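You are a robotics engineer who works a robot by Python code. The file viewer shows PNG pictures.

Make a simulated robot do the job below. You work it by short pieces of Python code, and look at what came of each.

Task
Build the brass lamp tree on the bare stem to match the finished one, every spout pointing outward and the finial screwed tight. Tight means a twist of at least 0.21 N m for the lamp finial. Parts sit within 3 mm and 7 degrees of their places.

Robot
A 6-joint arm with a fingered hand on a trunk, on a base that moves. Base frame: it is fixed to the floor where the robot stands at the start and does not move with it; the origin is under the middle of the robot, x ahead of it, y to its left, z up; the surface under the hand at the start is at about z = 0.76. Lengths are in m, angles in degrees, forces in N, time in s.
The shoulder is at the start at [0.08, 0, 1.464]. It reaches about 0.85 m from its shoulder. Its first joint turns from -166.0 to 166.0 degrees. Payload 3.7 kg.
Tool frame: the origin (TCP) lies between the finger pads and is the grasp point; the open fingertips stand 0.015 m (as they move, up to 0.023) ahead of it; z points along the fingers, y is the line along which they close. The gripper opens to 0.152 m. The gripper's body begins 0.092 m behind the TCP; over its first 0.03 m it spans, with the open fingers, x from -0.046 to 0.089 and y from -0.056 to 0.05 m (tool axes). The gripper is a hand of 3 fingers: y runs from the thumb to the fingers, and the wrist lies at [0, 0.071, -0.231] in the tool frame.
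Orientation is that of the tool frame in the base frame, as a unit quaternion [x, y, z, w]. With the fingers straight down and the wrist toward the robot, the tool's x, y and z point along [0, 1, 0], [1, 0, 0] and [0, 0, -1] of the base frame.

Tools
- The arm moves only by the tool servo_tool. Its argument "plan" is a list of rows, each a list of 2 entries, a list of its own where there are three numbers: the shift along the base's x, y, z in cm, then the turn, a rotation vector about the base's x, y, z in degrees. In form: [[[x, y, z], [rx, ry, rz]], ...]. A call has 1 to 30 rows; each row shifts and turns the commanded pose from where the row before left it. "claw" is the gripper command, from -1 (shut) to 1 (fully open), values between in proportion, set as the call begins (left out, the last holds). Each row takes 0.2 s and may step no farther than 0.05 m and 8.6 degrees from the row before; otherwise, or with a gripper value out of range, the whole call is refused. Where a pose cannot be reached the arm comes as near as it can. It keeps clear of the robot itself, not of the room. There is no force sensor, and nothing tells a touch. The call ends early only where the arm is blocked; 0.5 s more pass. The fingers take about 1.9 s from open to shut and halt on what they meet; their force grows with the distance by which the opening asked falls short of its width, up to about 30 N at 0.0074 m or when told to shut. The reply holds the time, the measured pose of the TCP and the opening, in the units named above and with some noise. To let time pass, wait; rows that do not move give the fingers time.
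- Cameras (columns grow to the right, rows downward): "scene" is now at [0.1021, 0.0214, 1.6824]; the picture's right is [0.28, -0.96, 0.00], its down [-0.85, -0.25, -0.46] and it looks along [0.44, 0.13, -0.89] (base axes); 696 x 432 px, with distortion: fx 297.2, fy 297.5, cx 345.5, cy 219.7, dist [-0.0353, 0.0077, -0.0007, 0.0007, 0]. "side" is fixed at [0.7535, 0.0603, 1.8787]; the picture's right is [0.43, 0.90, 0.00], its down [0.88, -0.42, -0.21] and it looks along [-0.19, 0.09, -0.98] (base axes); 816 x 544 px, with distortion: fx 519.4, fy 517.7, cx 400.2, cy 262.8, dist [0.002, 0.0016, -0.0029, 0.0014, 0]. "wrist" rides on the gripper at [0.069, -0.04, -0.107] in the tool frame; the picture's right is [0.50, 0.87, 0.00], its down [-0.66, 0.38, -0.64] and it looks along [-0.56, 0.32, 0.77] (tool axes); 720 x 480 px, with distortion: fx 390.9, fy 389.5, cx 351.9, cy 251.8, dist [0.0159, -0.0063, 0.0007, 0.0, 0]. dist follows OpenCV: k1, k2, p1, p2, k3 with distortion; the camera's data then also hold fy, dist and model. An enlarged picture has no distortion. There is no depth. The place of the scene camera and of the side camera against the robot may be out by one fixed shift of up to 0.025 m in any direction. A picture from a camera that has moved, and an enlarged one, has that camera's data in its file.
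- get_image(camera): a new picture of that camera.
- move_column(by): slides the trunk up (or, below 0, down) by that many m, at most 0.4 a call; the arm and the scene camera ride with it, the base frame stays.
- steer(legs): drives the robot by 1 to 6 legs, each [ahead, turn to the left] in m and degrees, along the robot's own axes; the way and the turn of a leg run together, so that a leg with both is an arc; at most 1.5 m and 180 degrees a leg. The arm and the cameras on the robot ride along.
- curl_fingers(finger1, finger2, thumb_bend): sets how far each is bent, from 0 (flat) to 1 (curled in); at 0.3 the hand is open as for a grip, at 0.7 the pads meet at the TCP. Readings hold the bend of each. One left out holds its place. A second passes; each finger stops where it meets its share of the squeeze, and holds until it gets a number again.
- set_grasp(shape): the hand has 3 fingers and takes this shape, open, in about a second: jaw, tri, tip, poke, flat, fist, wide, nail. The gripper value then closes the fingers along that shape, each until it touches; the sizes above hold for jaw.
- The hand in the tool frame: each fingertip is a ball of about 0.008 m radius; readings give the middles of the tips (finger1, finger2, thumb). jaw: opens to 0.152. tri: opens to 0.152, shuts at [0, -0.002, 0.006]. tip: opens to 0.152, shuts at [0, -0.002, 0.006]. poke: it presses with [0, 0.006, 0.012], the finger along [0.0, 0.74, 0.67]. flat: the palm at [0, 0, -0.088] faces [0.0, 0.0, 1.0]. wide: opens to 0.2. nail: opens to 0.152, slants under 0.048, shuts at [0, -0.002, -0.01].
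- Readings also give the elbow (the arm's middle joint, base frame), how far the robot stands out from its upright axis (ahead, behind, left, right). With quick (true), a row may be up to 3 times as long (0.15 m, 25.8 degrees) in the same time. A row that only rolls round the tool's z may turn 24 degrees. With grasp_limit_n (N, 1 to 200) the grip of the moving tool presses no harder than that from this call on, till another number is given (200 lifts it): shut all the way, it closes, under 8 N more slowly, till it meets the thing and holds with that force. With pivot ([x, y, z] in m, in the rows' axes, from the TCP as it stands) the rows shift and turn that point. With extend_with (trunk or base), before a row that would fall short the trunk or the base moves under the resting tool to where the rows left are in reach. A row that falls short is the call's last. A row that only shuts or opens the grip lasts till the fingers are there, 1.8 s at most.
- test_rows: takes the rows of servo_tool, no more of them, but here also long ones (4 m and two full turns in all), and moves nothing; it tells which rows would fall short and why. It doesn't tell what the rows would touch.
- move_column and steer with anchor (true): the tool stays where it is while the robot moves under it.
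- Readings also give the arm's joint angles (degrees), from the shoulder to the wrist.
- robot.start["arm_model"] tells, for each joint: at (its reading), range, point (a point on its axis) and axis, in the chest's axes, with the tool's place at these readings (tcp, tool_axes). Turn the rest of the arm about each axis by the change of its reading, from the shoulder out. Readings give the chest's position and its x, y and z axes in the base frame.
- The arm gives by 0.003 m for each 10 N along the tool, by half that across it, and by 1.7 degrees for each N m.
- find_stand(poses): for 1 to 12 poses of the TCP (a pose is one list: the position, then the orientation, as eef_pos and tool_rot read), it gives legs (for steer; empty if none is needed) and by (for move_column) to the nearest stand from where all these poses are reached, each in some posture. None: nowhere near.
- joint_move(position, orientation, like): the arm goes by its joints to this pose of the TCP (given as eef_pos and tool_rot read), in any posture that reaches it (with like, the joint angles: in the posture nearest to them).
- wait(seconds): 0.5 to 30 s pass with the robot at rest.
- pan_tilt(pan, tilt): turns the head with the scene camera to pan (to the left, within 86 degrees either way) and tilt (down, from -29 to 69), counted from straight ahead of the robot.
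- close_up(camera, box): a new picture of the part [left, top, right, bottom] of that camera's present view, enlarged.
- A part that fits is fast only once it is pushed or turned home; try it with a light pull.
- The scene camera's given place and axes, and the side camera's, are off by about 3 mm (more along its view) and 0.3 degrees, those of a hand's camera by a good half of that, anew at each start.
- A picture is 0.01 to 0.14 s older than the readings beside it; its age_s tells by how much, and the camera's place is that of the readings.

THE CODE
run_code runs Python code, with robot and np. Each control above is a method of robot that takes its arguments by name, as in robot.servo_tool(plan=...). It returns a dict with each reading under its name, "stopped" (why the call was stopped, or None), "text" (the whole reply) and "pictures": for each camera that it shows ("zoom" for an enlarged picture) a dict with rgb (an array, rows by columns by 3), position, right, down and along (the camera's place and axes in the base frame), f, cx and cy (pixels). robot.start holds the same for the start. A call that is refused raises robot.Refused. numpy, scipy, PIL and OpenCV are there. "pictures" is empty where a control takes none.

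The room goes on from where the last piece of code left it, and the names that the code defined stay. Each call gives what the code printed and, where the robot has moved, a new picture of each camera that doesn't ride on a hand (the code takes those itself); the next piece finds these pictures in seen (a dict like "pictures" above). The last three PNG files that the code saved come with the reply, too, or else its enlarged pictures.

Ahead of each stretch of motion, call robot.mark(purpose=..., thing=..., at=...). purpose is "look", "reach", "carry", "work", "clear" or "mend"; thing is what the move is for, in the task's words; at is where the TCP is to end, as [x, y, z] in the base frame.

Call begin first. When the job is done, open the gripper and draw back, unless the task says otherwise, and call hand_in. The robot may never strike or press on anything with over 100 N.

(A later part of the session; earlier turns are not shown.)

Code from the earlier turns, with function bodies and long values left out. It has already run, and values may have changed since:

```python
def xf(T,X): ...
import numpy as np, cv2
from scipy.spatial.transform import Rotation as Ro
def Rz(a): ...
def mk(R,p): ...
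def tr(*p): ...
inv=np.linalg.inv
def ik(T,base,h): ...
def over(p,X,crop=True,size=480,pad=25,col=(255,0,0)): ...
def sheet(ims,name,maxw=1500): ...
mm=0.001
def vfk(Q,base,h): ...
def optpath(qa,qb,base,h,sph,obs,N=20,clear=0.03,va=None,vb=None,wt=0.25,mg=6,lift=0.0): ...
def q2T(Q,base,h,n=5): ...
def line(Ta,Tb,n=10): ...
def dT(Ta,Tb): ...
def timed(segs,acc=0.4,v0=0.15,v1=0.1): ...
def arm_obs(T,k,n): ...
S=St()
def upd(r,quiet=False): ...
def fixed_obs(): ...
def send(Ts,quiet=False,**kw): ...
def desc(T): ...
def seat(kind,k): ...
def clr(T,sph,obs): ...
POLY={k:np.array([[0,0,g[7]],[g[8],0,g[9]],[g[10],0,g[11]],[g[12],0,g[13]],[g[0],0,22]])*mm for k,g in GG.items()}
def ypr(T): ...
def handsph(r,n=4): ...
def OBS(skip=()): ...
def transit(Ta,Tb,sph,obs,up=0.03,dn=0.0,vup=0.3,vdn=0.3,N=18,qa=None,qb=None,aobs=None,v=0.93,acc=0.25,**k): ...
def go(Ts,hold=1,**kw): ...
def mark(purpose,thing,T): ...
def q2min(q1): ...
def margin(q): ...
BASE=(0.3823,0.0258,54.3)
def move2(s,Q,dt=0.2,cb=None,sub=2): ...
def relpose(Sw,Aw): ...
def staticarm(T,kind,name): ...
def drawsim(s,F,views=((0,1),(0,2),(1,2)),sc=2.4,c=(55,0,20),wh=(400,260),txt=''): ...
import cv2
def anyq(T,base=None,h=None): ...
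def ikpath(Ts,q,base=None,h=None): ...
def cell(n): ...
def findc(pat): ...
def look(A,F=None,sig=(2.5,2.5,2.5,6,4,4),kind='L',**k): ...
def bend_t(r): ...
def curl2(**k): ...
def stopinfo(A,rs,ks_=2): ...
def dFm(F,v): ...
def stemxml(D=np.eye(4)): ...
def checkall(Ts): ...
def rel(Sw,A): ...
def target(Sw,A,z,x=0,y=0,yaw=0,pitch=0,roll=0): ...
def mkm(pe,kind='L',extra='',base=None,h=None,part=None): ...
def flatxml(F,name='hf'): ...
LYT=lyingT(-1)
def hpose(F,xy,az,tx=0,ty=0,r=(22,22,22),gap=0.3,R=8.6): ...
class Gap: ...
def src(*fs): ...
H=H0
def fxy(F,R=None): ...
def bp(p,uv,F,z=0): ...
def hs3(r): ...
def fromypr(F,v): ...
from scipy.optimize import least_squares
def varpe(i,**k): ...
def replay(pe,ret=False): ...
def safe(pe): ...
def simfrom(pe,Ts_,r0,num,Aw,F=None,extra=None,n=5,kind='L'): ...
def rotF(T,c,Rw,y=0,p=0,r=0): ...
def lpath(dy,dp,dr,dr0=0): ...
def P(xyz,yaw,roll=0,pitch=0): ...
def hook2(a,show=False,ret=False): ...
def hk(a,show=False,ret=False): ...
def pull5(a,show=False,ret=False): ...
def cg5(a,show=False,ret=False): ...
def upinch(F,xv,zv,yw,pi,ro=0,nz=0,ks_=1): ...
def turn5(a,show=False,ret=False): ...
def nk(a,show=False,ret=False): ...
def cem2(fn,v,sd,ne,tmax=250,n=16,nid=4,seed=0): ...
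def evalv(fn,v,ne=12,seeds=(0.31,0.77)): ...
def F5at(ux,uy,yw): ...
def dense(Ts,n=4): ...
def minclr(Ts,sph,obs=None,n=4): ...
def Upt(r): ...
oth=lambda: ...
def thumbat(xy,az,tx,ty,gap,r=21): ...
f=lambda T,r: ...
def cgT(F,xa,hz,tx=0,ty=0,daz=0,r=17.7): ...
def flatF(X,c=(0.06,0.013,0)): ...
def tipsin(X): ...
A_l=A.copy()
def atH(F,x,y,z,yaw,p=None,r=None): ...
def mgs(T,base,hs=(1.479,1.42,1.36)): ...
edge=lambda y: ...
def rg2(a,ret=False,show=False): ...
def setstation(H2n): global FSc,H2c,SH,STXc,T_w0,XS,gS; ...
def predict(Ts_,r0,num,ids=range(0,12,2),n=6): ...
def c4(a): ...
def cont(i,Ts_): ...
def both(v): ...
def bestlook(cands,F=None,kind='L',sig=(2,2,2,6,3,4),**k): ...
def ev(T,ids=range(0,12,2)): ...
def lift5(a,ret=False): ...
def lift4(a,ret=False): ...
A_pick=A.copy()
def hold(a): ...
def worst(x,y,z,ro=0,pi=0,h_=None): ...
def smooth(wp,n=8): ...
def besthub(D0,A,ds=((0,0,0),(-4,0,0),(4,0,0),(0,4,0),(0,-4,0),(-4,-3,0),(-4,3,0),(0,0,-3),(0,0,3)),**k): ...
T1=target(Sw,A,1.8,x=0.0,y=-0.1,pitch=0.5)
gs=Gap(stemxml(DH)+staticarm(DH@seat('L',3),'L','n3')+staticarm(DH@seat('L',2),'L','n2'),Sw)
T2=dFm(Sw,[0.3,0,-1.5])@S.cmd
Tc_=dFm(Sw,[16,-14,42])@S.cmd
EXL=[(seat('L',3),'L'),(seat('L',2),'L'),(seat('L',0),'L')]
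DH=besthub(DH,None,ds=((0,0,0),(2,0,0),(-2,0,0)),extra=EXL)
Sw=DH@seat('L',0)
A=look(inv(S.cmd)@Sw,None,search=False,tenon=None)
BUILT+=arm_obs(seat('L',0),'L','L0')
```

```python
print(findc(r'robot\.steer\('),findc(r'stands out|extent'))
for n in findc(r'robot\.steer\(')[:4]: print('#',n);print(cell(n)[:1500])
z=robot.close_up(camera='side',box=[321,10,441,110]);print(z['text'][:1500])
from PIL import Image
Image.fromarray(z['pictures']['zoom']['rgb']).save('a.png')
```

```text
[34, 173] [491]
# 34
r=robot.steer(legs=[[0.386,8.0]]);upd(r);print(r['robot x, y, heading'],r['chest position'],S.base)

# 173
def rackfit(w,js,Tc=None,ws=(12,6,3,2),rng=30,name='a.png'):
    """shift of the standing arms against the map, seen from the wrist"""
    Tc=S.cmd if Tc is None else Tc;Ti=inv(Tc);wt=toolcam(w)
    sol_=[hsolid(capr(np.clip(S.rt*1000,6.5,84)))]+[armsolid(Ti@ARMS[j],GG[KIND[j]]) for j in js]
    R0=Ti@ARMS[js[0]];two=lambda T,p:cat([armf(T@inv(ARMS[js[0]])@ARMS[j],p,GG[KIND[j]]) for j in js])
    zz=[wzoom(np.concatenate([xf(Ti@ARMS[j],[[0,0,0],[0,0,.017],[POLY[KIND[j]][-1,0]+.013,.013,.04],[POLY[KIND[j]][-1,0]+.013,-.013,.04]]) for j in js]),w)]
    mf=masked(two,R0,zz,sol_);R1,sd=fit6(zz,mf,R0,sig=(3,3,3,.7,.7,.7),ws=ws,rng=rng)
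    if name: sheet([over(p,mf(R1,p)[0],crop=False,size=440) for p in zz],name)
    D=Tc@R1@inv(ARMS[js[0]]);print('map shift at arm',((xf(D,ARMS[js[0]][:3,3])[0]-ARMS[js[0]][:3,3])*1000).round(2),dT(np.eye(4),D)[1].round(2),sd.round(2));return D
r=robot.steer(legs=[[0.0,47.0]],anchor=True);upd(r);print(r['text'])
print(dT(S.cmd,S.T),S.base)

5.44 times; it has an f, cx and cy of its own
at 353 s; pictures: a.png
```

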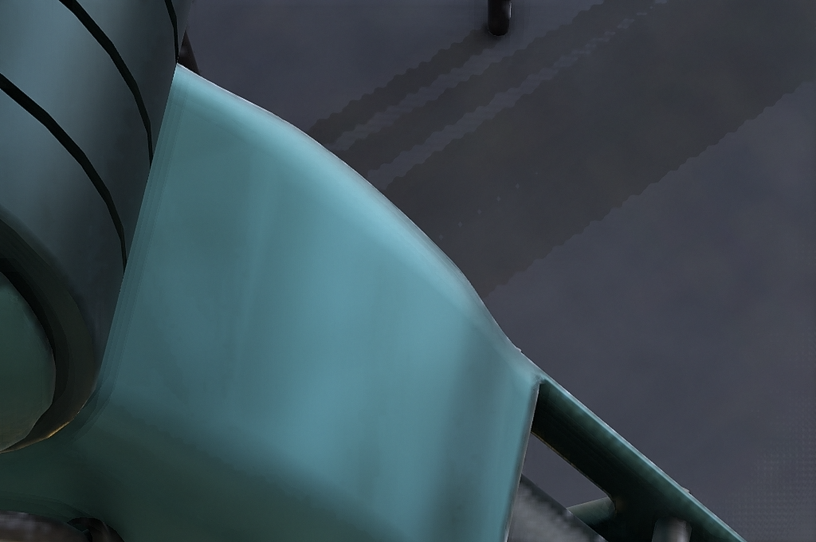

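```python
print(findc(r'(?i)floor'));
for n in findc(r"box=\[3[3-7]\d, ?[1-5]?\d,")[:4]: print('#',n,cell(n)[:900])
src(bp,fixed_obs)
z=robot.close_up(camera='scene',box=[0,180,300,366])['pictures']['zoom'];Image.fromarray(z['rgb']).save('a.png');ZCH=z
z=robot.close_up(camera='side',box=[150,90,420,300])['pictures']['zoom'];Image.fromarray(z['rgb']).save('b.png');ZCOL=z
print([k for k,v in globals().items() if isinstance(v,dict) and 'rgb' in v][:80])
```

```text
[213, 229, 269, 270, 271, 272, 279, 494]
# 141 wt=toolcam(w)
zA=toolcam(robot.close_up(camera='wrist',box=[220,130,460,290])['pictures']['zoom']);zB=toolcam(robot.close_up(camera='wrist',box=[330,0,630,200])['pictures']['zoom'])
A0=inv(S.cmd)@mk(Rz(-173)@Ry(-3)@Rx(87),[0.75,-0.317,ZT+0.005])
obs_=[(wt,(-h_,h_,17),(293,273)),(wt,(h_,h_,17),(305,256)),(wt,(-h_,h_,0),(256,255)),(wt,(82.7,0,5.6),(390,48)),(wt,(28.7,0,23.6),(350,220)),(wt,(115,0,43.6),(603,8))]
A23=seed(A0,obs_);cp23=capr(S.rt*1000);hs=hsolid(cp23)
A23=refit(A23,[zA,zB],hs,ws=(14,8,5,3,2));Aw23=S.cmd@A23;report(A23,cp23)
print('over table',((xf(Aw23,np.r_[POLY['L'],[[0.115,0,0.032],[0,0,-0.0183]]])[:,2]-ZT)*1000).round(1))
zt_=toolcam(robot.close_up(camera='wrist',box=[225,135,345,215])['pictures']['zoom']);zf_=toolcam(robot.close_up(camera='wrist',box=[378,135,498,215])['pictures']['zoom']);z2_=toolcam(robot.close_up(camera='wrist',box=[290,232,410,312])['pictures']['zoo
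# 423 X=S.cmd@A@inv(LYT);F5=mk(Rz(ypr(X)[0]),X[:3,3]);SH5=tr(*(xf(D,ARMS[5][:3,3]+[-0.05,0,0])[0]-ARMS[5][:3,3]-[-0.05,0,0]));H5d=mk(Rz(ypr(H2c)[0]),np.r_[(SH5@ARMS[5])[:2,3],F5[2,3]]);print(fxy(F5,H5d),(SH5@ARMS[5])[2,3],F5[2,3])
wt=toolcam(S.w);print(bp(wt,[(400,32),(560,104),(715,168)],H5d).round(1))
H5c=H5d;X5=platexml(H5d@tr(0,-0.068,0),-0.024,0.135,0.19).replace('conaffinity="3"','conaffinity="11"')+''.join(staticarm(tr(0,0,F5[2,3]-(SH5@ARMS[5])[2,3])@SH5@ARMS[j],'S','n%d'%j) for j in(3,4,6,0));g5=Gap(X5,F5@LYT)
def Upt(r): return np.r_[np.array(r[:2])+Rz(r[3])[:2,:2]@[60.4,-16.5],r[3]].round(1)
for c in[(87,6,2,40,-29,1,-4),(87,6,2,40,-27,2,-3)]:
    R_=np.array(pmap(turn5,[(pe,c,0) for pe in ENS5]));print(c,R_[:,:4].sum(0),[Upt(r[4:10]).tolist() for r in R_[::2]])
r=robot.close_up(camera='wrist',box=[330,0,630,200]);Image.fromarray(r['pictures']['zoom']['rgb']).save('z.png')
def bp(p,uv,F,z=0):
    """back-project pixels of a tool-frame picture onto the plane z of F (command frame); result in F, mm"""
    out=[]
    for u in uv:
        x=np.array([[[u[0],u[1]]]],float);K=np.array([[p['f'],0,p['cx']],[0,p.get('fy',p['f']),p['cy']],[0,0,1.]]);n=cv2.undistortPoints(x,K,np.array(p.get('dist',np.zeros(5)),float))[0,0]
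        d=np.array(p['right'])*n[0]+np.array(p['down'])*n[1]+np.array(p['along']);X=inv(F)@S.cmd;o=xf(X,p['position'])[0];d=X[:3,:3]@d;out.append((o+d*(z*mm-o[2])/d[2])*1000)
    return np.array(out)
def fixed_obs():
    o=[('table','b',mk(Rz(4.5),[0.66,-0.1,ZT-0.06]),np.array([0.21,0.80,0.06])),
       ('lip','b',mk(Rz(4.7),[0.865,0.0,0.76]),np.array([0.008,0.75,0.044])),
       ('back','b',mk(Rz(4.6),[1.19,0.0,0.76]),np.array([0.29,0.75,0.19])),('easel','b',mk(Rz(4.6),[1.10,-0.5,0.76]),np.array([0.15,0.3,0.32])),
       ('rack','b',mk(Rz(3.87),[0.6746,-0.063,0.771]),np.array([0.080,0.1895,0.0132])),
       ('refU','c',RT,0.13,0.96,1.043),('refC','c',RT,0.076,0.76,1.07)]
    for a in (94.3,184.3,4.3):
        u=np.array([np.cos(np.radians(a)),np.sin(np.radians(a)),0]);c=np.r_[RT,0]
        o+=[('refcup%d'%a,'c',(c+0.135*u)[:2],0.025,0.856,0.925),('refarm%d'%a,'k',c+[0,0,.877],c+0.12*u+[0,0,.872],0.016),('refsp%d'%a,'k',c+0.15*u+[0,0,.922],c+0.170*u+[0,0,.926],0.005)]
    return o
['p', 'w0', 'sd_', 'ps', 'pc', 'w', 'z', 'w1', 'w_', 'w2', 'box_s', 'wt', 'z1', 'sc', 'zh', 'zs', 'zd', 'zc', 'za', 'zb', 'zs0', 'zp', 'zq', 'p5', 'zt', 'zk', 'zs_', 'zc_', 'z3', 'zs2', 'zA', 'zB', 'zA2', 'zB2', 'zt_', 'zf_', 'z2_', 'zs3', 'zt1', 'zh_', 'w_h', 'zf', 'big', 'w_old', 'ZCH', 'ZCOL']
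at 353 s; pictures: a.png, b.png
```

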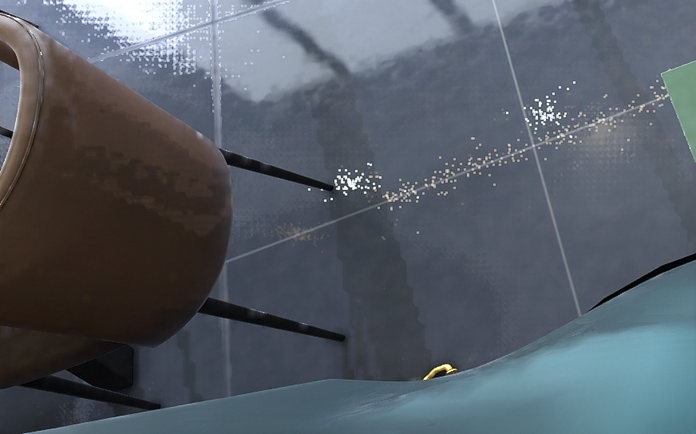

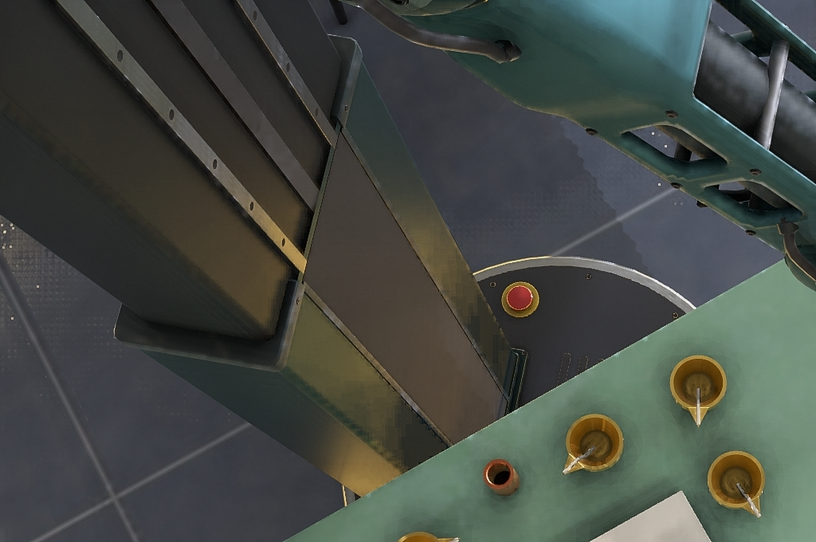

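```python
def bpw(p,uv,z=0):
    out=[]
    for u in uv:
        x=np.array([[[u[0],u[1]]]],float);K=np.array([[p['f'],0,p['cx']],[0,p.get('fy',p['f']),p['cy']],[0,0,1.]]);n=cv2.undistortPoints(x,K,np.array(p.get('dist',np.zeros(5)),float))[0,0]
        d=np.array(p['right'])*n[0]+np.array(p['down'])*n[1]+np.array(p['along']);o=np.array(p['position']);out.append(o+d*(z-o[2])/d[2])
    return np.array(out)
print('scene: feet',bpw(ZCH,[(333,188),(345,338),(160,407)]).round(3),'arm',bpw(ZCH,[(425,378),(447,368)],0.01).round(3))
sdp=seen['side'];print('side: feet',bpw(sdp,[(349,50),(398,15),(263,96)]).round(3),'arm',bpw(sdp,[(374,55),(374,62),(388,72),(388,79)],0.008).round(3))
print('seat corners at 0.42',bpw(ZCH,[(222,150),(205,300),(20,385)],0.42).round(3),'back top at 0.8',bpw(ZCH,[(30,10),(45,60),(0,200)],0.8).round(3))
Bf=mk(Rz(BASE[2]),[BASE[0],BASE[1],0])
for z_ in(0.75,0.85,0.95): print(z_,xf(inv(Bf),bpw(ZCOL,[(113,338),(283,368),(304,285),(362,45)],z_)).round(3)[:,:2].tolist())
print('base rim',xf(inv(Bf),bpw(ZCOL,[(480,272),(560,257),(697,308),(343,490)],0.3)).round(3)[:,:2].tolist())
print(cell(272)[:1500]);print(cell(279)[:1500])
```

```text
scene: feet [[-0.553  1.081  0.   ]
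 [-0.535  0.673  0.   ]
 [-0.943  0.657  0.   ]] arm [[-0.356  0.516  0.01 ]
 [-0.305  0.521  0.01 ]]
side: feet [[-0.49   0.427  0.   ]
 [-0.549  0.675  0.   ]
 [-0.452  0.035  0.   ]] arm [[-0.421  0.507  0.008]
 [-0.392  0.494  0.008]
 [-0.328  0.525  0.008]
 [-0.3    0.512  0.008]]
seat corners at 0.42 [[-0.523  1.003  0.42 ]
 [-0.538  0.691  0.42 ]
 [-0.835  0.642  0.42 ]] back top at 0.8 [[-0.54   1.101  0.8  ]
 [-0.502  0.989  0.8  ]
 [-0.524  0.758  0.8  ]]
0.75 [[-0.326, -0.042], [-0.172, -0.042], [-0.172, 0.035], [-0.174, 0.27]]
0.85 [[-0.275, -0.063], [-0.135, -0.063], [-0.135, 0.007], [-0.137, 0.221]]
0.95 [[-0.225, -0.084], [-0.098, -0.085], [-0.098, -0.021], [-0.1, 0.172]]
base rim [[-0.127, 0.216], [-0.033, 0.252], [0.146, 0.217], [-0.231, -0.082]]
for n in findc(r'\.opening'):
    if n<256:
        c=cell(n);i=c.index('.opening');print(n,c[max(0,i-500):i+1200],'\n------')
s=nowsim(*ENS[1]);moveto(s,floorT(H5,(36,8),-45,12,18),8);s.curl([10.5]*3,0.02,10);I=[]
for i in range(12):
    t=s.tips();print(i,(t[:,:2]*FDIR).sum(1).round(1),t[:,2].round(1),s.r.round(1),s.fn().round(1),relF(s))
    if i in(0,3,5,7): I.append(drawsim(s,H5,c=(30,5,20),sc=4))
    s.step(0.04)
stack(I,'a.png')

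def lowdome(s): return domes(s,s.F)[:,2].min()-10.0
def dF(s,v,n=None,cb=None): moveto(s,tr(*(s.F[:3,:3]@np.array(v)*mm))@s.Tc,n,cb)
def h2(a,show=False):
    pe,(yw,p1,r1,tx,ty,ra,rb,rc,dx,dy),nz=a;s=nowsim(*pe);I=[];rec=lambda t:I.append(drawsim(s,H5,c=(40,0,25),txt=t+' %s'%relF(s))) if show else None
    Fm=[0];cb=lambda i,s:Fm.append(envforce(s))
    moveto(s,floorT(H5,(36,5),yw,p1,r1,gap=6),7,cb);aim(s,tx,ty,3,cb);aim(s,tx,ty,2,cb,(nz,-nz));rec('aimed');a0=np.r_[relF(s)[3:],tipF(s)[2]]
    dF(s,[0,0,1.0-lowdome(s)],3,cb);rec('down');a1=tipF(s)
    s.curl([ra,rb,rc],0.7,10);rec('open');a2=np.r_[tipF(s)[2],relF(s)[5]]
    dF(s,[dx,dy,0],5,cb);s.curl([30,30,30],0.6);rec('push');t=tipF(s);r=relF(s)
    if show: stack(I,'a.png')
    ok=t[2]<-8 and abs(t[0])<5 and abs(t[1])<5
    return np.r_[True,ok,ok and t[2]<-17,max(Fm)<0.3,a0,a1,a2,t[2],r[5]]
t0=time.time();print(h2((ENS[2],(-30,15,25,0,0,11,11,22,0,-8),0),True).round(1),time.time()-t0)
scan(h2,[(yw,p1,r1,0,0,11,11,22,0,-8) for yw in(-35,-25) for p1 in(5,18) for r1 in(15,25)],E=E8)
at 353 s; pictures: none, as the robot has not moved
```

```python
MY=np.diag([1,-1,1,1.]);MX=np.diag([-1,1,1,1.]);LYM=MY@LYT@MY;print(desc(LYT) if 0 else (LYT[:3,3]*1000).round(1),ypr(LYT),ypr(LYM))
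def cgM(F,xa,hz,**k): return F@MY@cgT(np.eye(4),xa,hz,**k)@MX
def cgM2(F,xa,hz,r=17.7):
    n=np.array([np.cos(np.radians(71.7)),np.sin(np.radians(71.7))]);c=np.array([xa,23.47-0.331*(xa-28.64)])+n*(r-13.3)
    return F@MY@hpose(np.eye(4),c,251.7,0,0,r=(r,r,r),R=hz,gap=0)@MX
# floor frame from hump and U-bottom
hu,ub=np.array([-0.392,0.494]),np.array([-0.328,0.525]);ang=np.degrees(np.arctan2(*(ub-hu)[::-1]))-18.3;FF=mk(Rz(ang),[0,0,0]);FF[:2,3]=(hu+ub)/2-FF[:2,:2]@[0.059,-0.0135];print(fxy(FF,np.eye(4)),(xf(FF@LYM,POLY['L'])*1000).round(0))
print('A_l of arm 5',(A_l[:3,3]*1000).round(1),ypr(inv(cgT(np.eye(4),67,10))@LYT),ypr(A_l),((inv(cgT(np.eye(4),67,10))@LYT)[:3,3]*1000).round(1))
A1m=MX@A_l@MY;A2m=inv(cgM2(np.eye(4),64,11))@LYM
gs=Gap(stemxml()+staticarm(seat('L',0),'L','n0')+staticarm(seat('L',2),'L','n2'),seat('L',1))
for nm,Am in(('thumb up',A1m),('thumb down',A2m)):
    T=seat('L',1)@inv(Am);print(nm,T[:3,3].round(3),T[:3,:3].round(2).tolist(),gs(T,[17.7]*3,('ns','n0','n2')),[clr(tr(0,0,z)@T,handsph(0.018),[o]) for z in(0,) for o in OBS() if clr(T,handsph(0.018),[o])[0]<25])
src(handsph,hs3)
```

```text
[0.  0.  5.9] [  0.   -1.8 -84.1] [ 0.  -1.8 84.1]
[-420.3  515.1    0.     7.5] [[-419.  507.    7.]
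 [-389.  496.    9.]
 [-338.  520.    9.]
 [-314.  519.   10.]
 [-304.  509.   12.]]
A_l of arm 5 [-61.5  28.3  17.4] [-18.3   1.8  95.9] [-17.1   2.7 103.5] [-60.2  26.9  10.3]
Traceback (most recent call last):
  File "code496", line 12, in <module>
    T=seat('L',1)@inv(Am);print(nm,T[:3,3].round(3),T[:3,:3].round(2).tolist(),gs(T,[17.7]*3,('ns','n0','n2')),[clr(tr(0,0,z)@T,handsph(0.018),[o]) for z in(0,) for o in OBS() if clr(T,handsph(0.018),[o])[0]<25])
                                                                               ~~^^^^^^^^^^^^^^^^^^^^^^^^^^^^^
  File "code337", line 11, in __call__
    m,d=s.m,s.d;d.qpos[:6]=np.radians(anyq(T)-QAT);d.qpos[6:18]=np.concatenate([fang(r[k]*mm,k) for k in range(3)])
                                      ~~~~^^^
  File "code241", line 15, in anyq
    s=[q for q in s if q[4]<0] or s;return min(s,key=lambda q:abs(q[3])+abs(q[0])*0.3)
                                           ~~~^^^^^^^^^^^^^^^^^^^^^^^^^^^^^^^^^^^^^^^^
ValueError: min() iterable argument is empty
at 353 s; pictures: none, as the robot has not moved
```

```python
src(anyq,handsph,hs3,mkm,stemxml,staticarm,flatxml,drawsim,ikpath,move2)
c=cell(337);print(c[:2200])
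for nm,Am in(('thumb up',A1m),('thumb down',A2m)):
    T=seat('L',1)@inv(Am);print(nm,T[:3,3].round(3),T[:3,:3].T.round(2).tolist())
```

```text
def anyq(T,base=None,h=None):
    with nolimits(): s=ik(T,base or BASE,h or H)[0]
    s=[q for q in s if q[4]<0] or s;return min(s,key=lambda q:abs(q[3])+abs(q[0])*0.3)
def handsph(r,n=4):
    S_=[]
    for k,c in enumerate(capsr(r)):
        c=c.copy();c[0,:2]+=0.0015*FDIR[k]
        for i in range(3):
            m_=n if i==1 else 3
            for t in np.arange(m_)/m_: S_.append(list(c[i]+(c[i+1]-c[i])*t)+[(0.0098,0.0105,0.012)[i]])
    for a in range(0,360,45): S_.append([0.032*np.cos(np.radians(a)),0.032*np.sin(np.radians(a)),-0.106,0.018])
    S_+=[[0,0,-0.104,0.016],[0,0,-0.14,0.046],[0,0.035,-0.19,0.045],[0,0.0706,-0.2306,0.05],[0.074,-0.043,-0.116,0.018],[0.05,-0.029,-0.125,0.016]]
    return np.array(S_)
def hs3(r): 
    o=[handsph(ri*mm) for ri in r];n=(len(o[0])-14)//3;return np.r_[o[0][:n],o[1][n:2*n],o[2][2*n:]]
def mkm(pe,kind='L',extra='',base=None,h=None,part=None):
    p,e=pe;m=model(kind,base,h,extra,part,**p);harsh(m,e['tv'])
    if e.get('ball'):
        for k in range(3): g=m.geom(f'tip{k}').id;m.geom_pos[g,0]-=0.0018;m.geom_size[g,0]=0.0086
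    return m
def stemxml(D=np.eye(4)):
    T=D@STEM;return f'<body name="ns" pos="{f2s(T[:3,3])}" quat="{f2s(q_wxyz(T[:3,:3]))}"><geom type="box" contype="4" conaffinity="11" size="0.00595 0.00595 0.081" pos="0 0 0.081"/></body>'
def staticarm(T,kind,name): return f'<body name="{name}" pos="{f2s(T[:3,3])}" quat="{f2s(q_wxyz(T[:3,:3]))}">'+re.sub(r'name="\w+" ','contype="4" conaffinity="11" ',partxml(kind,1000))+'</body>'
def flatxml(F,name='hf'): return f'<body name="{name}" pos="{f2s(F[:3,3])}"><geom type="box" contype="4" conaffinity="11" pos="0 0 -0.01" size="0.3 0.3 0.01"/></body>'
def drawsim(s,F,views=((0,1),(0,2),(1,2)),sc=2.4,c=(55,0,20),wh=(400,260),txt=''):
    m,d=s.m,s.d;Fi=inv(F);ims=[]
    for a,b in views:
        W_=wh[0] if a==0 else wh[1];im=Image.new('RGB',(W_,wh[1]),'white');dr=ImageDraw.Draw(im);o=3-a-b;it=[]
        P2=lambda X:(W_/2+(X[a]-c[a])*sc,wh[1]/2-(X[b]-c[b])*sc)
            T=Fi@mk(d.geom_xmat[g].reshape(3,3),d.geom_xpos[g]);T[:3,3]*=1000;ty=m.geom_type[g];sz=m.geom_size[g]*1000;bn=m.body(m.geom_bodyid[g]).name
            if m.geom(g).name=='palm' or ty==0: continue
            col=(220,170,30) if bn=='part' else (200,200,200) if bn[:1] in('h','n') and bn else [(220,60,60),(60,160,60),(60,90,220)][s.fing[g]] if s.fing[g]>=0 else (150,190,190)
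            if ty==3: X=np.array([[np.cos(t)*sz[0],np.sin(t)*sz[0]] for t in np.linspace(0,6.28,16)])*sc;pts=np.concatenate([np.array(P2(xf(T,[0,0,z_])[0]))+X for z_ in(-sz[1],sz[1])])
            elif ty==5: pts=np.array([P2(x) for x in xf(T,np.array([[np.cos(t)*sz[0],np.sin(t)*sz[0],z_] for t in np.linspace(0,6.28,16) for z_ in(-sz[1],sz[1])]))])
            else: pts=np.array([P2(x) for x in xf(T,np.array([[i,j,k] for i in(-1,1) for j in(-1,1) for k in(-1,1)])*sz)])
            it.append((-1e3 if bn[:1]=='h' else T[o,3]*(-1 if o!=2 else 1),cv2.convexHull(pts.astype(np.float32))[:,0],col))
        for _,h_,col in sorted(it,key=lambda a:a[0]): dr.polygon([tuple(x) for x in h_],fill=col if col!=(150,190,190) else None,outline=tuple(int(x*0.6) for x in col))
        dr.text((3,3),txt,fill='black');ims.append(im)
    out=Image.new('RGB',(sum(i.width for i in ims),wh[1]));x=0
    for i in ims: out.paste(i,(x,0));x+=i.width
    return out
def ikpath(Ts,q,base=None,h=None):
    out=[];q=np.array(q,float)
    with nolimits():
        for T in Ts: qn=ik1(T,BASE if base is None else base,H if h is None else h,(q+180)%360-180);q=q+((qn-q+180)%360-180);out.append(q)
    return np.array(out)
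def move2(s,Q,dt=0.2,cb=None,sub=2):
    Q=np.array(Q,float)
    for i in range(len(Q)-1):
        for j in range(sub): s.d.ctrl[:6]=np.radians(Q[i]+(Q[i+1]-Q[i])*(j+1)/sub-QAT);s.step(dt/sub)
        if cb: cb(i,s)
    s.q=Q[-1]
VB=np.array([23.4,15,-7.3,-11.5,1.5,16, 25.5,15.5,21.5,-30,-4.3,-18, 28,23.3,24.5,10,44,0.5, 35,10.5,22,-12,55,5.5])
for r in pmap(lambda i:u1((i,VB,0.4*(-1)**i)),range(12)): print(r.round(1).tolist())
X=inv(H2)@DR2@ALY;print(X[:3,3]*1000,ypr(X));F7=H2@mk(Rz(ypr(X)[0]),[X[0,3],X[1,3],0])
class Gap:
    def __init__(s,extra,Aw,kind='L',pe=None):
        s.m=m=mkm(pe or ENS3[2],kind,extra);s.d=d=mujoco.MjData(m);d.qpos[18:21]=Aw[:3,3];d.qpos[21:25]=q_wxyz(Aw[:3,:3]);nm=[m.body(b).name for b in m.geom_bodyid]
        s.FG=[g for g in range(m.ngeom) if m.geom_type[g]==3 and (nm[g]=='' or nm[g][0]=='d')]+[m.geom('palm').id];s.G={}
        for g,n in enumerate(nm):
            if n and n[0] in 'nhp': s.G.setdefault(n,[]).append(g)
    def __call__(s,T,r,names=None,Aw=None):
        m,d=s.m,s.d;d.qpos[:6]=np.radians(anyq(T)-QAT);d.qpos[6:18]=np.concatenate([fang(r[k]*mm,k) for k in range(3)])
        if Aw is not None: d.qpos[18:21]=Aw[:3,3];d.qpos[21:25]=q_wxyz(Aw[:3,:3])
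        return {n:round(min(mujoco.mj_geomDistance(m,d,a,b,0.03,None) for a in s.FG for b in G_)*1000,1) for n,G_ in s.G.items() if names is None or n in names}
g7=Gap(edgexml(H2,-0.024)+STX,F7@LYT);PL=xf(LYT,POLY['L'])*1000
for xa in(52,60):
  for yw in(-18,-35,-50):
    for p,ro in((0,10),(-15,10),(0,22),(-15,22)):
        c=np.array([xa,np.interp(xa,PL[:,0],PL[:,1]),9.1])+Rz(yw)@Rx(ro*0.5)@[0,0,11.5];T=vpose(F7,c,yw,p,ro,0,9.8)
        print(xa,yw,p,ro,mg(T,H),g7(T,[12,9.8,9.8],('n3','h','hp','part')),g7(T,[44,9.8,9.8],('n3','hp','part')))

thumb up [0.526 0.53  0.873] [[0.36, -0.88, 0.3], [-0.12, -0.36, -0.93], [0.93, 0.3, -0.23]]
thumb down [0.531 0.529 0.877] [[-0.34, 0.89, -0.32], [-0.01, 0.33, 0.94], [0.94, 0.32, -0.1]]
at 353 s; pictures: none, as the robot has not moved
```

```python
Tf=cgM(FF,67,10);Ts1=seat('L',1)@inv(A1m);print(Tf[:3,3].round(3),Tf[:3,1].round(2))
def sols(T,base,h_):
    s,D=ik(T,base,h_);return [(int(min(margin(q),(0.604-D)*1000)),q.round(0).astype(int).tolist()) for q in s if margin(q)>0]
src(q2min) 
for b in((0.0,0.21,74),(0.0,0.21,100),(-0.05,0.25,74),(0.0,0.3,74),(-0.05,0.15,74),(0.05,0.15,90)):
    print(b,'floor',[(h_,sols(Tf,b,h_)) for h_ in(0.645,)])
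    for h_ in(0.85,0.95,1.05,1.15,1.25,1.35): print('     seat',h_,sols(Ts1,b,h_))
```

```text
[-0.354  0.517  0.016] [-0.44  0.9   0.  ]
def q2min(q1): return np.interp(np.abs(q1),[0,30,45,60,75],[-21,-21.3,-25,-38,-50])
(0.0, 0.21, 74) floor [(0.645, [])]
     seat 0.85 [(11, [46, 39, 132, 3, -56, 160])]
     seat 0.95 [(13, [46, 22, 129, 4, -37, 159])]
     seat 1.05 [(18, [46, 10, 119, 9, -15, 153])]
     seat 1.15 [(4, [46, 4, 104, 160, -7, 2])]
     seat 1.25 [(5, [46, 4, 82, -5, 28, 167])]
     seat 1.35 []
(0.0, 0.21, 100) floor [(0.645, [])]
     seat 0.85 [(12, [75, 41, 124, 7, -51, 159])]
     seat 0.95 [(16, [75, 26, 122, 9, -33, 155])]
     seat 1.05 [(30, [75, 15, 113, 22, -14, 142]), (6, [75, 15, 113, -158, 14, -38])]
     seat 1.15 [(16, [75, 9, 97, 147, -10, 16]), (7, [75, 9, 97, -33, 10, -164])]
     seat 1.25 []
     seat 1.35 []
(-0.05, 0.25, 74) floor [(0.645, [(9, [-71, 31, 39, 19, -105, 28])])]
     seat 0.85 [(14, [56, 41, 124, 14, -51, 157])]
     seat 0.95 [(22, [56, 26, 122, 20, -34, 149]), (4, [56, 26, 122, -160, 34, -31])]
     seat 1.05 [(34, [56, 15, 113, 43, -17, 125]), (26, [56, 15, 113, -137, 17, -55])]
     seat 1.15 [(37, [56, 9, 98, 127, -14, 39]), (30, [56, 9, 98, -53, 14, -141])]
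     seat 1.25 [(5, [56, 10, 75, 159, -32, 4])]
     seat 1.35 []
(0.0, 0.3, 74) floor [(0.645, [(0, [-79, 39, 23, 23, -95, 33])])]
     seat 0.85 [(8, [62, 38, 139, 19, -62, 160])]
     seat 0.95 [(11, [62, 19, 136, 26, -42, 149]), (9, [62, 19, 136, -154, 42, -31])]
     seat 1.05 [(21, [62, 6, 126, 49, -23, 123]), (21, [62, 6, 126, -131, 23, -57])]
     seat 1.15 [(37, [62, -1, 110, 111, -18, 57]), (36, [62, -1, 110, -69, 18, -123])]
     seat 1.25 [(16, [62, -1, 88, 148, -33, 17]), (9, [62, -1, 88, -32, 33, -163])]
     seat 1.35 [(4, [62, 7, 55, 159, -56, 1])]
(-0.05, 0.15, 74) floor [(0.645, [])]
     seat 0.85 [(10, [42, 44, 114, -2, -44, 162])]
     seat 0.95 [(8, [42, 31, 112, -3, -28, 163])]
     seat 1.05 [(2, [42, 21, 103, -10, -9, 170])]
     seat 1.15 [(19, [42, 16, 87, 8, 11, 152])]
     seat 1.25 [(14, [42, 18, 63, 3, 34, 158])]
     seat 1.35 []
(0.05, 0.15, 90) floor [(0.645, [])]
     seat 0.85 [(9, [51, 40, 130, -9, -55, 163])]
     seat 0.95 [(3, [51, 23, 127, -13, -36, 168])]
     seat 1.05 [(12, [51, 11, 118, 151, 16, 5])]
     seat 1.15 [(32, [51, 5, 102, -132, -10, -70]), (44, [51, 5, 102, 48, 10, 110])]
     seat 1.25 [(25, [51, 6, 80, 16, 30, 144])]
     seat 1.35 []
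at 353 s; pictures: none, as the robot has not moved
```

```python
def pl(T): return [*map(float,T[:3,3].round(4)),*map(float,Ro.from_matrix(T[:3,:3]).as_quat().round(5))]
def endof(legs,b=None):
    x,y,t=b or S.base
    for a,d in legs:
        ch=a if abs(d)<1e-6 else a*np.sin(np.radians(d/2))/np.radians(d/2);x+=ch*np.cos(np.radians(t+d/2));y+=ch*np.sin(np.radians(t+d/2));t+=d
    return round(x,3),round(y,3),round(t,1)
for nm,Ts_ in(('floor',[Tf,tr(0,0,0.1)@Tf]),('floor2',[cgM2(FF,64,10)]),('seat',[Ts1,tr(0,0,0.04)@Ts1]),('both',[Tf,Ts1])):
    try:
        r=robot.find_stand(poses=[pl(T) for T in Ts_]);print(nm,r['text'][:400].replace('\n',' | '), endof(r['legs']) if r.get('legs') else '')
    except Exception as e: print(nm,e)
```

```text
floor legs: [[0.0, 68.2], [0.8078, 0.0], [0.0, -38.2]] | by: -0.8 (np.float64(-0.051), np.float64(0.708), np.float64(84.3))
floor2 legs: [[0.0, -90.0], [-0.45, 0.0], [0.0, 90.0]] | by: -0.8 (np.float64(0.018), np.float64(0.289), np.float64(54.3))
seat legs: [] | by: -0.3 
both legs: [[0.0, -81.9], [-0.5303, 0.0], [0.0, 96.9]] | by: -0.8 (np.float64(-0.087), np.float64(0.272), np.float64(69.3))
at 353 s; pictures: scene, side
```

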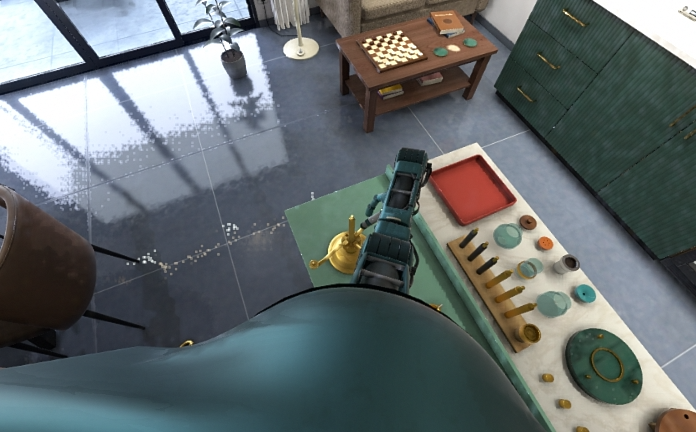

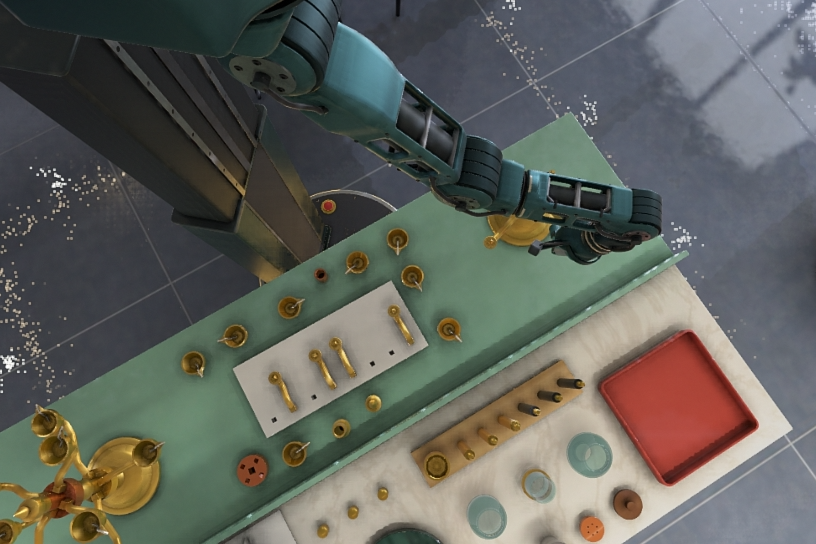

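```python
def best(T,b,h_,neg=True):
    s,D=ik(T,b,h_);s=[q for q in s if q[4]<0] if neg else s
    if not len(s): return -99,None
    q=max(s,key=margin);return min(margin(q),(0.604-D)*1000),q
res=[];hsF=handsph(0.021);HW=xf(Tf,hsF[:,:3])
for x in np.arange(-0.10,0.051,0.025):
  for y in np.arange(0.22,0.46,0.03):
    for hd in(60,80,100,120):
        b=(x,y,hd);m1,q1_=best(Tf,b,0.645);m1b,_=best(tr(0,0,0.06)@Tf,b,0.645)
        if min(m1,m1b)<3: continue
        cb=(np.hypot(HW[:,0]-x,HW[:,1]-y)-hsF[:,3]).min()
        ms=[(min(best(Ts1,b,h_)[0],best(tr(0,0,0.04)@Ts1,b,h_)[0],-best(Ts1,b,h_)[1][4] if best(Ts1,b,h_)[1] is not None else -99),h_) for h_ in(0.9,0.95,1.0,1.05)];m2,h2=max(ms)
        res.append((round(min(m1,m1b)),round(m2),h2,round(cb,3),round(x,3),round(y,3),hd,q1_.round(0).astype(int).tolist(),best(Ts1,b,h2)[1].round(0).astype(int).tolist() if m2>0 else 0))
res.sort(key=lambda a:-min(a[0]*1.5,a[1],(a[3]-0.29)*500));[print(r) for r in res[:20]]
```

```text
(6, 16, 1.05, np.float64(0.334), np.float64(0.025), np.float64(0.46), 80, [-94, 27, 46, 33, -96, 55], [101, 5, 126, 85, -46, 106])
(5, 15, 1.05, np.float64(0.309), np.float64(-0.0), np.float64(0.46), 60, [-113, 28, 45, 33, -96, 54], [80, 5, 127, 84, -44, 106])
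(5, 16, 1.05, np.float64(0.359), np.float64(0.05), np.float64(0.46), 100, [-74, 26, 47, 33, -96, 55], [121, 6, 126, 85, -45, 106])
(4, 13, 1.05, np.float64(0.315), np.float64(-0.0), np.float64(0.43), 60, [-109, 29, 42, 31, -97, 50], [74, 3, 129, 78, -40, 108])
(4, 14, 1.05, np.float64(0.339), np.float64(0.025), np.float64(0.43), 80, [-90, 28, 44, 32, -97, 51], [95, 4, 128, 80, -41, 107])
(4, 15, 1.05, np.float64(0.364), np.float64(0.05), np.float64(0.43), 100, [-70, 27, 45, 32, -97, 52], [115, 4, 128, 80, -41, 107])
(3, 21, 1.05, np.float64(0.309), np.float64(-0.0), np.float64(0.46), 80, [-94, 21, 57, 34, -99, 57], [100, 9, 122, 85, -44, 104])
(3, 21, 1.05, np.float64(0.334), np.float64(0.025), np.float64(0.46), 100, [-74, 20, 58, 34, -100, 57], [119, 9, 121, 85, -44, 104])
at 353 s; pictures: none, as the robot has not moved
```

```python
res=[]
for x in np.arange(-0.10,0.076,0.025):
  for y in np.arange(0.25,0.56,0.03):
    for hd in(60,80,100,120):
        b=(x,y,hd);m1,q1_=best(Tf,b,0.645);m1b,_=best(tr(0,0,0.02)@Tf,b,0.645)
        if min(m1,m1b)<6: continue
        cb=(np.hypot(HW[:,0]-x,HW[:,1]-y)-hsF[:,3]).min()
        ms=[(min(best(Ts1,b,h_)[0],best(tr(0,0,0.04)@Ts1,b,h_)[0],-best(Ts1,b,h_)[1][4] if best(Ts1,b,h_)[1] is not None else -99),h_) for h_ in(0.9,0.95,1.0,1.05,1.1,1.15)];m2,h2=max(ms)
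        res.append((round(min(m1,m1b)),round(m2),h2,round(float(cb),3),round(float(x),3),round(float(y),3),hd,q1_.round(0).astype(int).tolist(),best(Ts1,b,h2)[1].round(0).astype(int).tolist() if m2>0 else 0))
res.sort(key=lambda a:-min(a[0]*1.5,a[1],(a[3]-0.29)*500));[print(r) for r in res[:24]]
```

```text
(21, 28, 1.15, 0.358, 0.05, 0.55, 100, [-86, 26, 47, 37, -89, 65], [136, 6, 102, 109, -61, 79])
(18, 33, 1.15, 0.356, 0.05, 0.52, 100, [-82, 26, 48, 36, -92, 62], [131, 3, 105, 108, -57, 78])
(16, 32, 1.15, 0.356, 0.05, 0.49, 100, [-78, 26, 48, 35, -94, 59], [126, 1, 108, 107, -53, 77])
(20, 38, 1.15, 0.333, 0.025, 0.55, 80, [-106, 27, 46, 37, -89, 64], [116, 6, 102, 109, -62, 79])
(18, 31, 1.15, 0.333, 0.025, 0.55, 100, [-87, 20, 57, 37, -92, 68], [133, 9, 97, 109, -60, 77])
(16, 32, 1.15, 0.332, 0.025, 0.49, 80, [-98, 26, 47, 35, -94, 58], [107, 1, 108, 107, -53, 77])
(14, 29, 1.15, 0.334, 0.025, 0.46, 80, [-94, 27, 46, 33, -96, 55], [101, -1, 111, 106, -48, 75])
(14, 30, 1.15, 0.359, 0.05, 0.46, 100, [-74, 26, 47, 33, -96, 55], [121, -1, 110, 106, -48, 75])
(19, 35, 1.15, 0.331, 0.025, 0.52, 80, [-102, 27, 47, 36, -91, 62], [112, 3, 106, 108, -57, 78])
(16, 35, 1.15, 0.331, 0.025, 0.52, 100, [-83, 20, 58, 36, -95, 64], [129, 7, 101, 108, -56, 76])
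(13, 28, 1.15, 0.339, 0.025, 0.43, 80, [-90, 28, 44, 32, -97, 51], [95, -3, 112, 106, -43, 73])
(13, 37, 1.15, 0.332, 0.025, 0.49, 100, [-78, 20, 58, 35, -98, 61], [124, 5, 103, 107, -51, 75])
(13, 25, 1.15, 0.384, 0.075, 0.46, 120, [-53, 26, 47, 33, -97, 54], [139, -1, 111, 106, -46, 74])
(15, 19, 1.15, 0.381, 0.075, 0.49, 120, [-57, 26, 49, 34, -95, 58], [145, 0, 108, 107, -51, 76])
(12, 27, 1.15, 0.347, 0.025, 0.4, 80, [-86, 30, 40, 30, -97, 47], [89, -4, 113, 106, -37, 71])
(13, 18, 1.15, 0.331, 0.025, 0.52, 120, [-61, 14, 67, 36, -98, 65], [146, 10, 97, 109, -53, 73])
(12, 28, 1.15, 0.364, 0.05, 0.43, 100, [-70, 27, 45, 32, -97, 52], [115, -3, 112, 106, -42, 73])
(12, 21, 1.15, 0.356, 0.05, 0.49, 120, [-57, 20, 59, 35, -98, 60], [143, 4, 104, 107, -50, 74])
(12, 28, 1.15, 0.388, 0.075, 0.43, 120, [-49, 28, 45, 31, -98, 50], [133, -3, 112, 106, -41, 72])
(11, 26, 1.15, 0.323, -0.0, 0.4, 60, [-105, 31, 38, 29, -97, 46], [67, -4, 114, 106, -35, 70])
(11, 34, 1.15, 0.334, 0.025, 0.46, 100, [-74, 20, 58, 34, -100, 57], [119, 3, 106, 107, -46, 74])
(11, 27, 1.15, 0.371, 0.05, 0.4, 100, [-66, 29, 42, 30, -98, 48], [109, -4, 113, 106, -37, 71])
(11, 27, 1.15, 0.395, 0.075, 0.4, 120, [-45, 30, 41, 29, -98, 46], [127, -4, 113, 106, -35, 70])
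(15, 16, 1.15, 0.356, 0.05, 0.52, 120, [-61, 19, 59, 36, -96, 63], [148, 6, 101, 108, -54, 76])
at 353 s; pictures: none, as the robot has not moved
```

```python
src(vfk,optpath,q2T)
for qt in([-28,60,40,25,-105,40],[-28,65,35,25,-100,45],[-28,55,55,25,-110,45]):
    T=q2T(np.array([qt],float),BASE,H)[0];print(qt,T[:3,3].round(3),T[:3,2].round(2),np.hypot(*(T[:2,3]-BASE[:2])).round(3),clr(T,handsph(0.026),OBS()))
```

```text
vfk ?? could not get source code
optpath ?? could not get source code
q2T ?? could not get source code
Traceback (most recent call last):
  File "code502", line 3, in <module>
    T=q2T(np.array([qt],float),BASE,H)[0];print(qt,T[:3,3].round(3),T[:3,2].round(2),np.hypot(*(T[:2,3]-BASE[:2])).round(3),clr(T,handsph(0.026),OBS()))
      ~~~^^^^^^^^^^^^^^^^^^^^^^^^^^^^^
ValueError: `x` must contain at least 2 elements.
at 353 s; pictures: none, as the robot has not moved
```

```python
def fkT(q,base=None,h=None): return q2T(np.array([q,np.array(q)+1e-3],float),base or BASE,h or H)[0]
print(dT(fkT(S.q),S.cmd))
for qt in([-28,60,40,25,-105,40],[-28,65,35,25,-100,45],[-28,55,55,25,-110,45],[-25,62,45,25,-108,40]):
    T=fkT(qt);print(qt,T[:3,3].round(3),T[:3,2].round(2),np.hypot(*(T[:2,3]-BASE[:2])).round(3),clr(T,handsph(0.026),OBS()))
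```

```text
(array([-0.0001,  0.    ,  0.0023]), array([-0.0003,  0.1192, -0.1412]))
[-28, 60, 40, 25, -105, 40] [0.47  0.721 1.1  ] [ 0.07  0.43 -0.9 ] 0.701 (np.float64(252.0), 'stud')
[-28, 65, 35, 25, -100, 45] [0.48  0.745 1.13 ] [ 0.12  0.46 -0.88] 0.726 (np.float64(280.1), 'stud')
[-28, 55, 55, 25, -110, 45] [0.476 0.716 1.121] [ 0.11  0.48 -0.87] 0.697 (np.float64(254.3), 'stud')
[-25, 62, 45, 25, -108, 40] [0.506 0.735 1.147] [ 0.1   0.5  -0.86] 0.72 (np.float64(279.5), 'stud')
at 353 s; pictures: none, as the robot has not moved
```

```python
for qt in([-8,48,62,0,-108,-30],[-8,42,70,0,-108,-30],[-8,36,78,0,-108,-30],[-5,40,70,0,-105,-50]):
    T=fkT(qt);print(qt,T[:3,3].round(3),T[:3,2].round(2),np.hypot(*(T[:2,3]-BASE[:2])).round(3),clr(T,handsph(0.026),OBS()),min(clr(tr(-0.583*d,-0.812*d,0)@T,handsph(0.026),OBS()) for d in np.arange(0,0.31,0.02)))
```

```text
[-8, 48, 62, 0, -108, -30] [0.677 0.665 1.095] [-0.01  0.67 -0.75] 0.704 (np.float64(155.4), 'stud') (np.float64(53.1), 'stud')
[-8, 42, 70, 0, -108, -30] [0.669 0.65  1.08 ] [-0.    0.69 -0.73] 0.687 (np.float64(127.8), 'stud') (np.float64(37.8), 'stud')
[-8, 36, 78, 0, -108, -30] [0.66  0.632 1.067] [ 0.01  0.71 -0.7 ] 0.667 (np.float64(101.0), 'stud') (np.float64(24.3), 'stud')
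[-5, 40, 70, 0, -105, -50] [0.665 0.629 1.062] [-0.18  0.66 -0.73] 0.666 (np.float64(104.2), 'stud') (np.float64(17.0), 'stud')
at 353 s; pictures: none, as the robot has not moved
```

```python
qt=np.array([-8,48,62,0,-108,-30.]);Tt=fkT(qt);sph=handsph(0.026)
Ts=transit(S.cmd,Tt,sph,OBS(),up=[0.022,0.0,0.028],dn=0.0,clear=0.02,mg=6,qb=qt,N=12);print(len(Ts),minclr(Ts,sph),minclr(Ts[3:],sph));t=checkall(Ts)
print([(T[:3,3]*1000).round(0).tolist() for T in Ts[::2]])
if 'every row' in t and minclr(Ts[3:],sph)[0]>12:
    robot.mark(purpose='mend',thing='long arm on the floor',at=[-0.354,0.517,0.016])
    go(Ts,hold=0)
    r=robot.steer(legs=[[-0.30,0],[0,44.0]]);upd(r);print(r['robot x, y, heading'],S.base,r['stands out'])
    z=robot.close_up(camera='side',box=[313,20,449,111])['pictures']['zoom'];Image.fromarray(z['rgb']).save('a.png');ZFL=z
```

```text
rows 12 margin 6 q4min 56 q2min 32 maxdq 10 tilt 42 zmax 1.095 {'stem': '16@0', 'stud': '20@0', 'L0t1': '24@0', 'L0t0': '27@0', 'L0p': '41@0'}
13 (15.6, 'stem', 0.0) (39.8, 'stem', 0.0)
test: every row is in reach
[[634.0, 465.0, 923.0], [650.0, 465.0, 944.0], [667.0, 471.0, 964.0], [687.0, 519.0, 995.0], [690.0, 587.0, 1036.0], [682.0, 643.0, 1077.0], [677.0, 665.0, 1095.0]]
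t=356.2 stop: None pos [0.6764, 0.6659, 1.094] q [-8.3, 48.1, 61.5, -0.2, -107.8, -29.7] h 1.4590 w 0.0291 bend [0.61, 0.61, 0.62] r [25.3, 24.7, 24.7] z [7.9, 6.0, 5.9]
   meas-cmd mm [-1.   0.8 -1.3] deg [-0.17 -0.07 -0.12]
t=360.5 stop: None pos [-0.0226, 0.4465, 1.0927] q [-8.1, 47.7, 62.1, -0.1, -107.7, -29.9] h 1.4580 w 0.0291 bend [0.61, 0.61, 0.62] r [25.3, 24.7, 24.7] z [7.9, 6.0, 5.9]
[0.2104, -0.2154, 98.1] (np.float64(0.2089), np.float64(-0.2159), np.float64(98.10579358195604)) [0.733, 0.268, 0.304, 0.304]
at 360 s; pictures: scene, side, a.png
```

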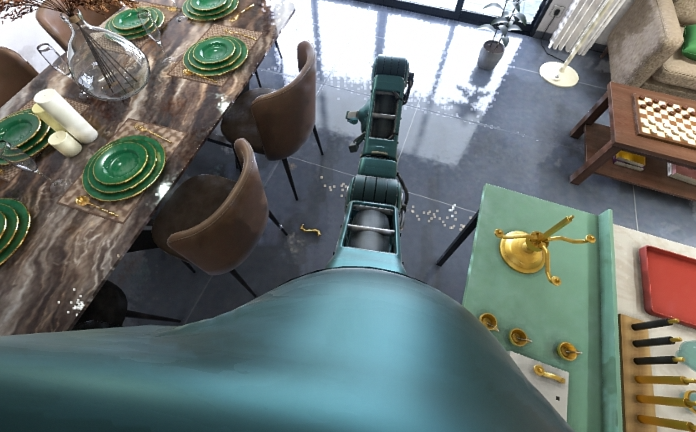

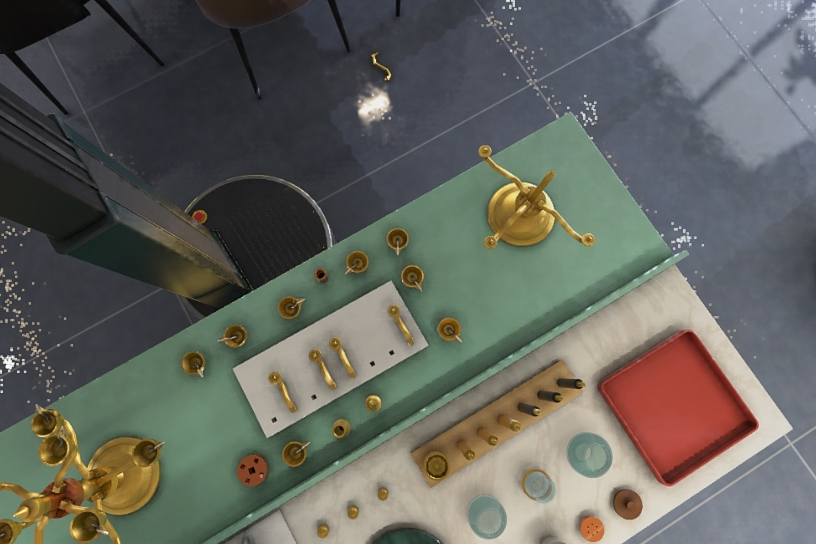

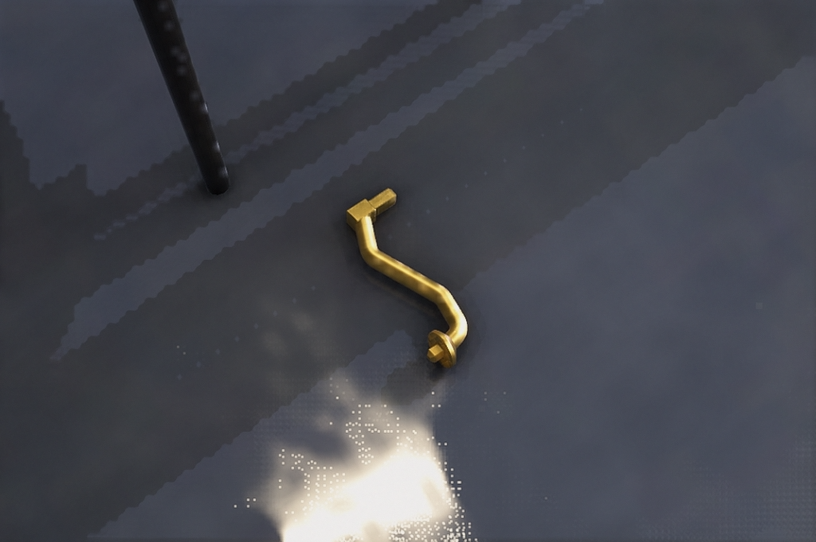

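```python
BASE=tuple(float(v) for v in S.base);H=round(float(S.h),4);S.cmd=S.T.copy()
zs_=robot.close_up(camera='scene',box=[252,193,368,265])['pictures']['zoom'];sc_=seen['scene']
print('scene feet',bpw(sc_,[(286,234),(297,199),(322,153),(256,297),(438,265)]).round(3).tolist())
pts=bpw(ZFL,[(392,192),(362,212),(371,257),(443,295),(443,348),(431,356)],0.008);print(pts.round(4))
mod=xf(LYM,np.array([[0,0,-19.8],[0,0,8.5],[28.7,0,23.6],[82.7,0,5.6],[115,0,32],[115,0,43.6]])*mm)
s_=least_squares(lambda x:((mod[:,:2]@Rz(x[2])[:2,:2].T+x[:2])-pts[:,:2]).ravel()*1000,[-0.42,0.51,7]);print(s_.x,s_.fun.round(1));FF=mk(Rz(s_.x[2]),[*s_.x[:2],0])
sheet([over(zs_,xf(FF@LYM,dense(POLY['L']) if 0 else POLY['L']),crop=False,size=430),over(ZFL,xf(FF@LYM,POLY['L']),crop=False,size=430)],'a.png')
for z_ in(0.75,0.8,0.85): print(z_,'chair tops',bpw(sc_,[(243,140),(255,160),(235,205),(170,240),(307,45),(313,65),(300,88),(255,105)],z_).round(2)[:,:2].tolist())
print('side chair',bpw(seen['side'],[(250,27),(310,0),(200,0)],0.45).round(2).tolist())
```

```text
scene feet [[-0.483, 0.426, 0.0], [-0.543, 0.677, 0.0], [-0.566, 1.092, 0.0], [-0.443, 0.015, 0.0], [0.435, 0.623, 0.0]]
[[-0.4238  0.5275  0.008 ]
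 [-0.4189  0.5029  0.008 ]
 [-0.3858  0.4941  0.008 ]
 [-0.3393  0.5255  0.008 ]
 [-0.3039  0.5087  0.008 ]
 [-0.302   0.499   0.008 ]]
[-0.4212  0.5097 15.131 ] [-2.4  1.3 -0.1 -1.3 -1.7  0.5 -0.7  0.4  1.9  0.3  3.  -1.2]
0.75 chair tops [[-0.56, 0.48], [-0.46, 0.41], [-0.42, 0.21], [-0.54, -0.0], [-0.63, 1.15], [-0.52, 1.02], [-0.5, 0.85], [-0.63, 0.67]]
0.8 chair tops [[-0.52, 0.45], [-0.43, 0.38], [-0.38, 0.19], [-0.5, -0.01], [-0.58, 1.08], [-0.48, 0.96], [-0.46, 0.8], [-0.59, 0.63]]
0.85 chair tops [[-0.48, 0.41], [-0.39, 0.35], [-0.35, 0.17], [-0.47, -0.02], [-0.54, 1.02], [-0.45, 0.9], [-0.43, 0.75], [-0.54, 0.59]]
side chair [[-0.4, 0.09, 0.45], [-0.4, 0.3, 0.45], [-0.55, -0.01, 0.45]]
at 360 s; pictures: a.png
```

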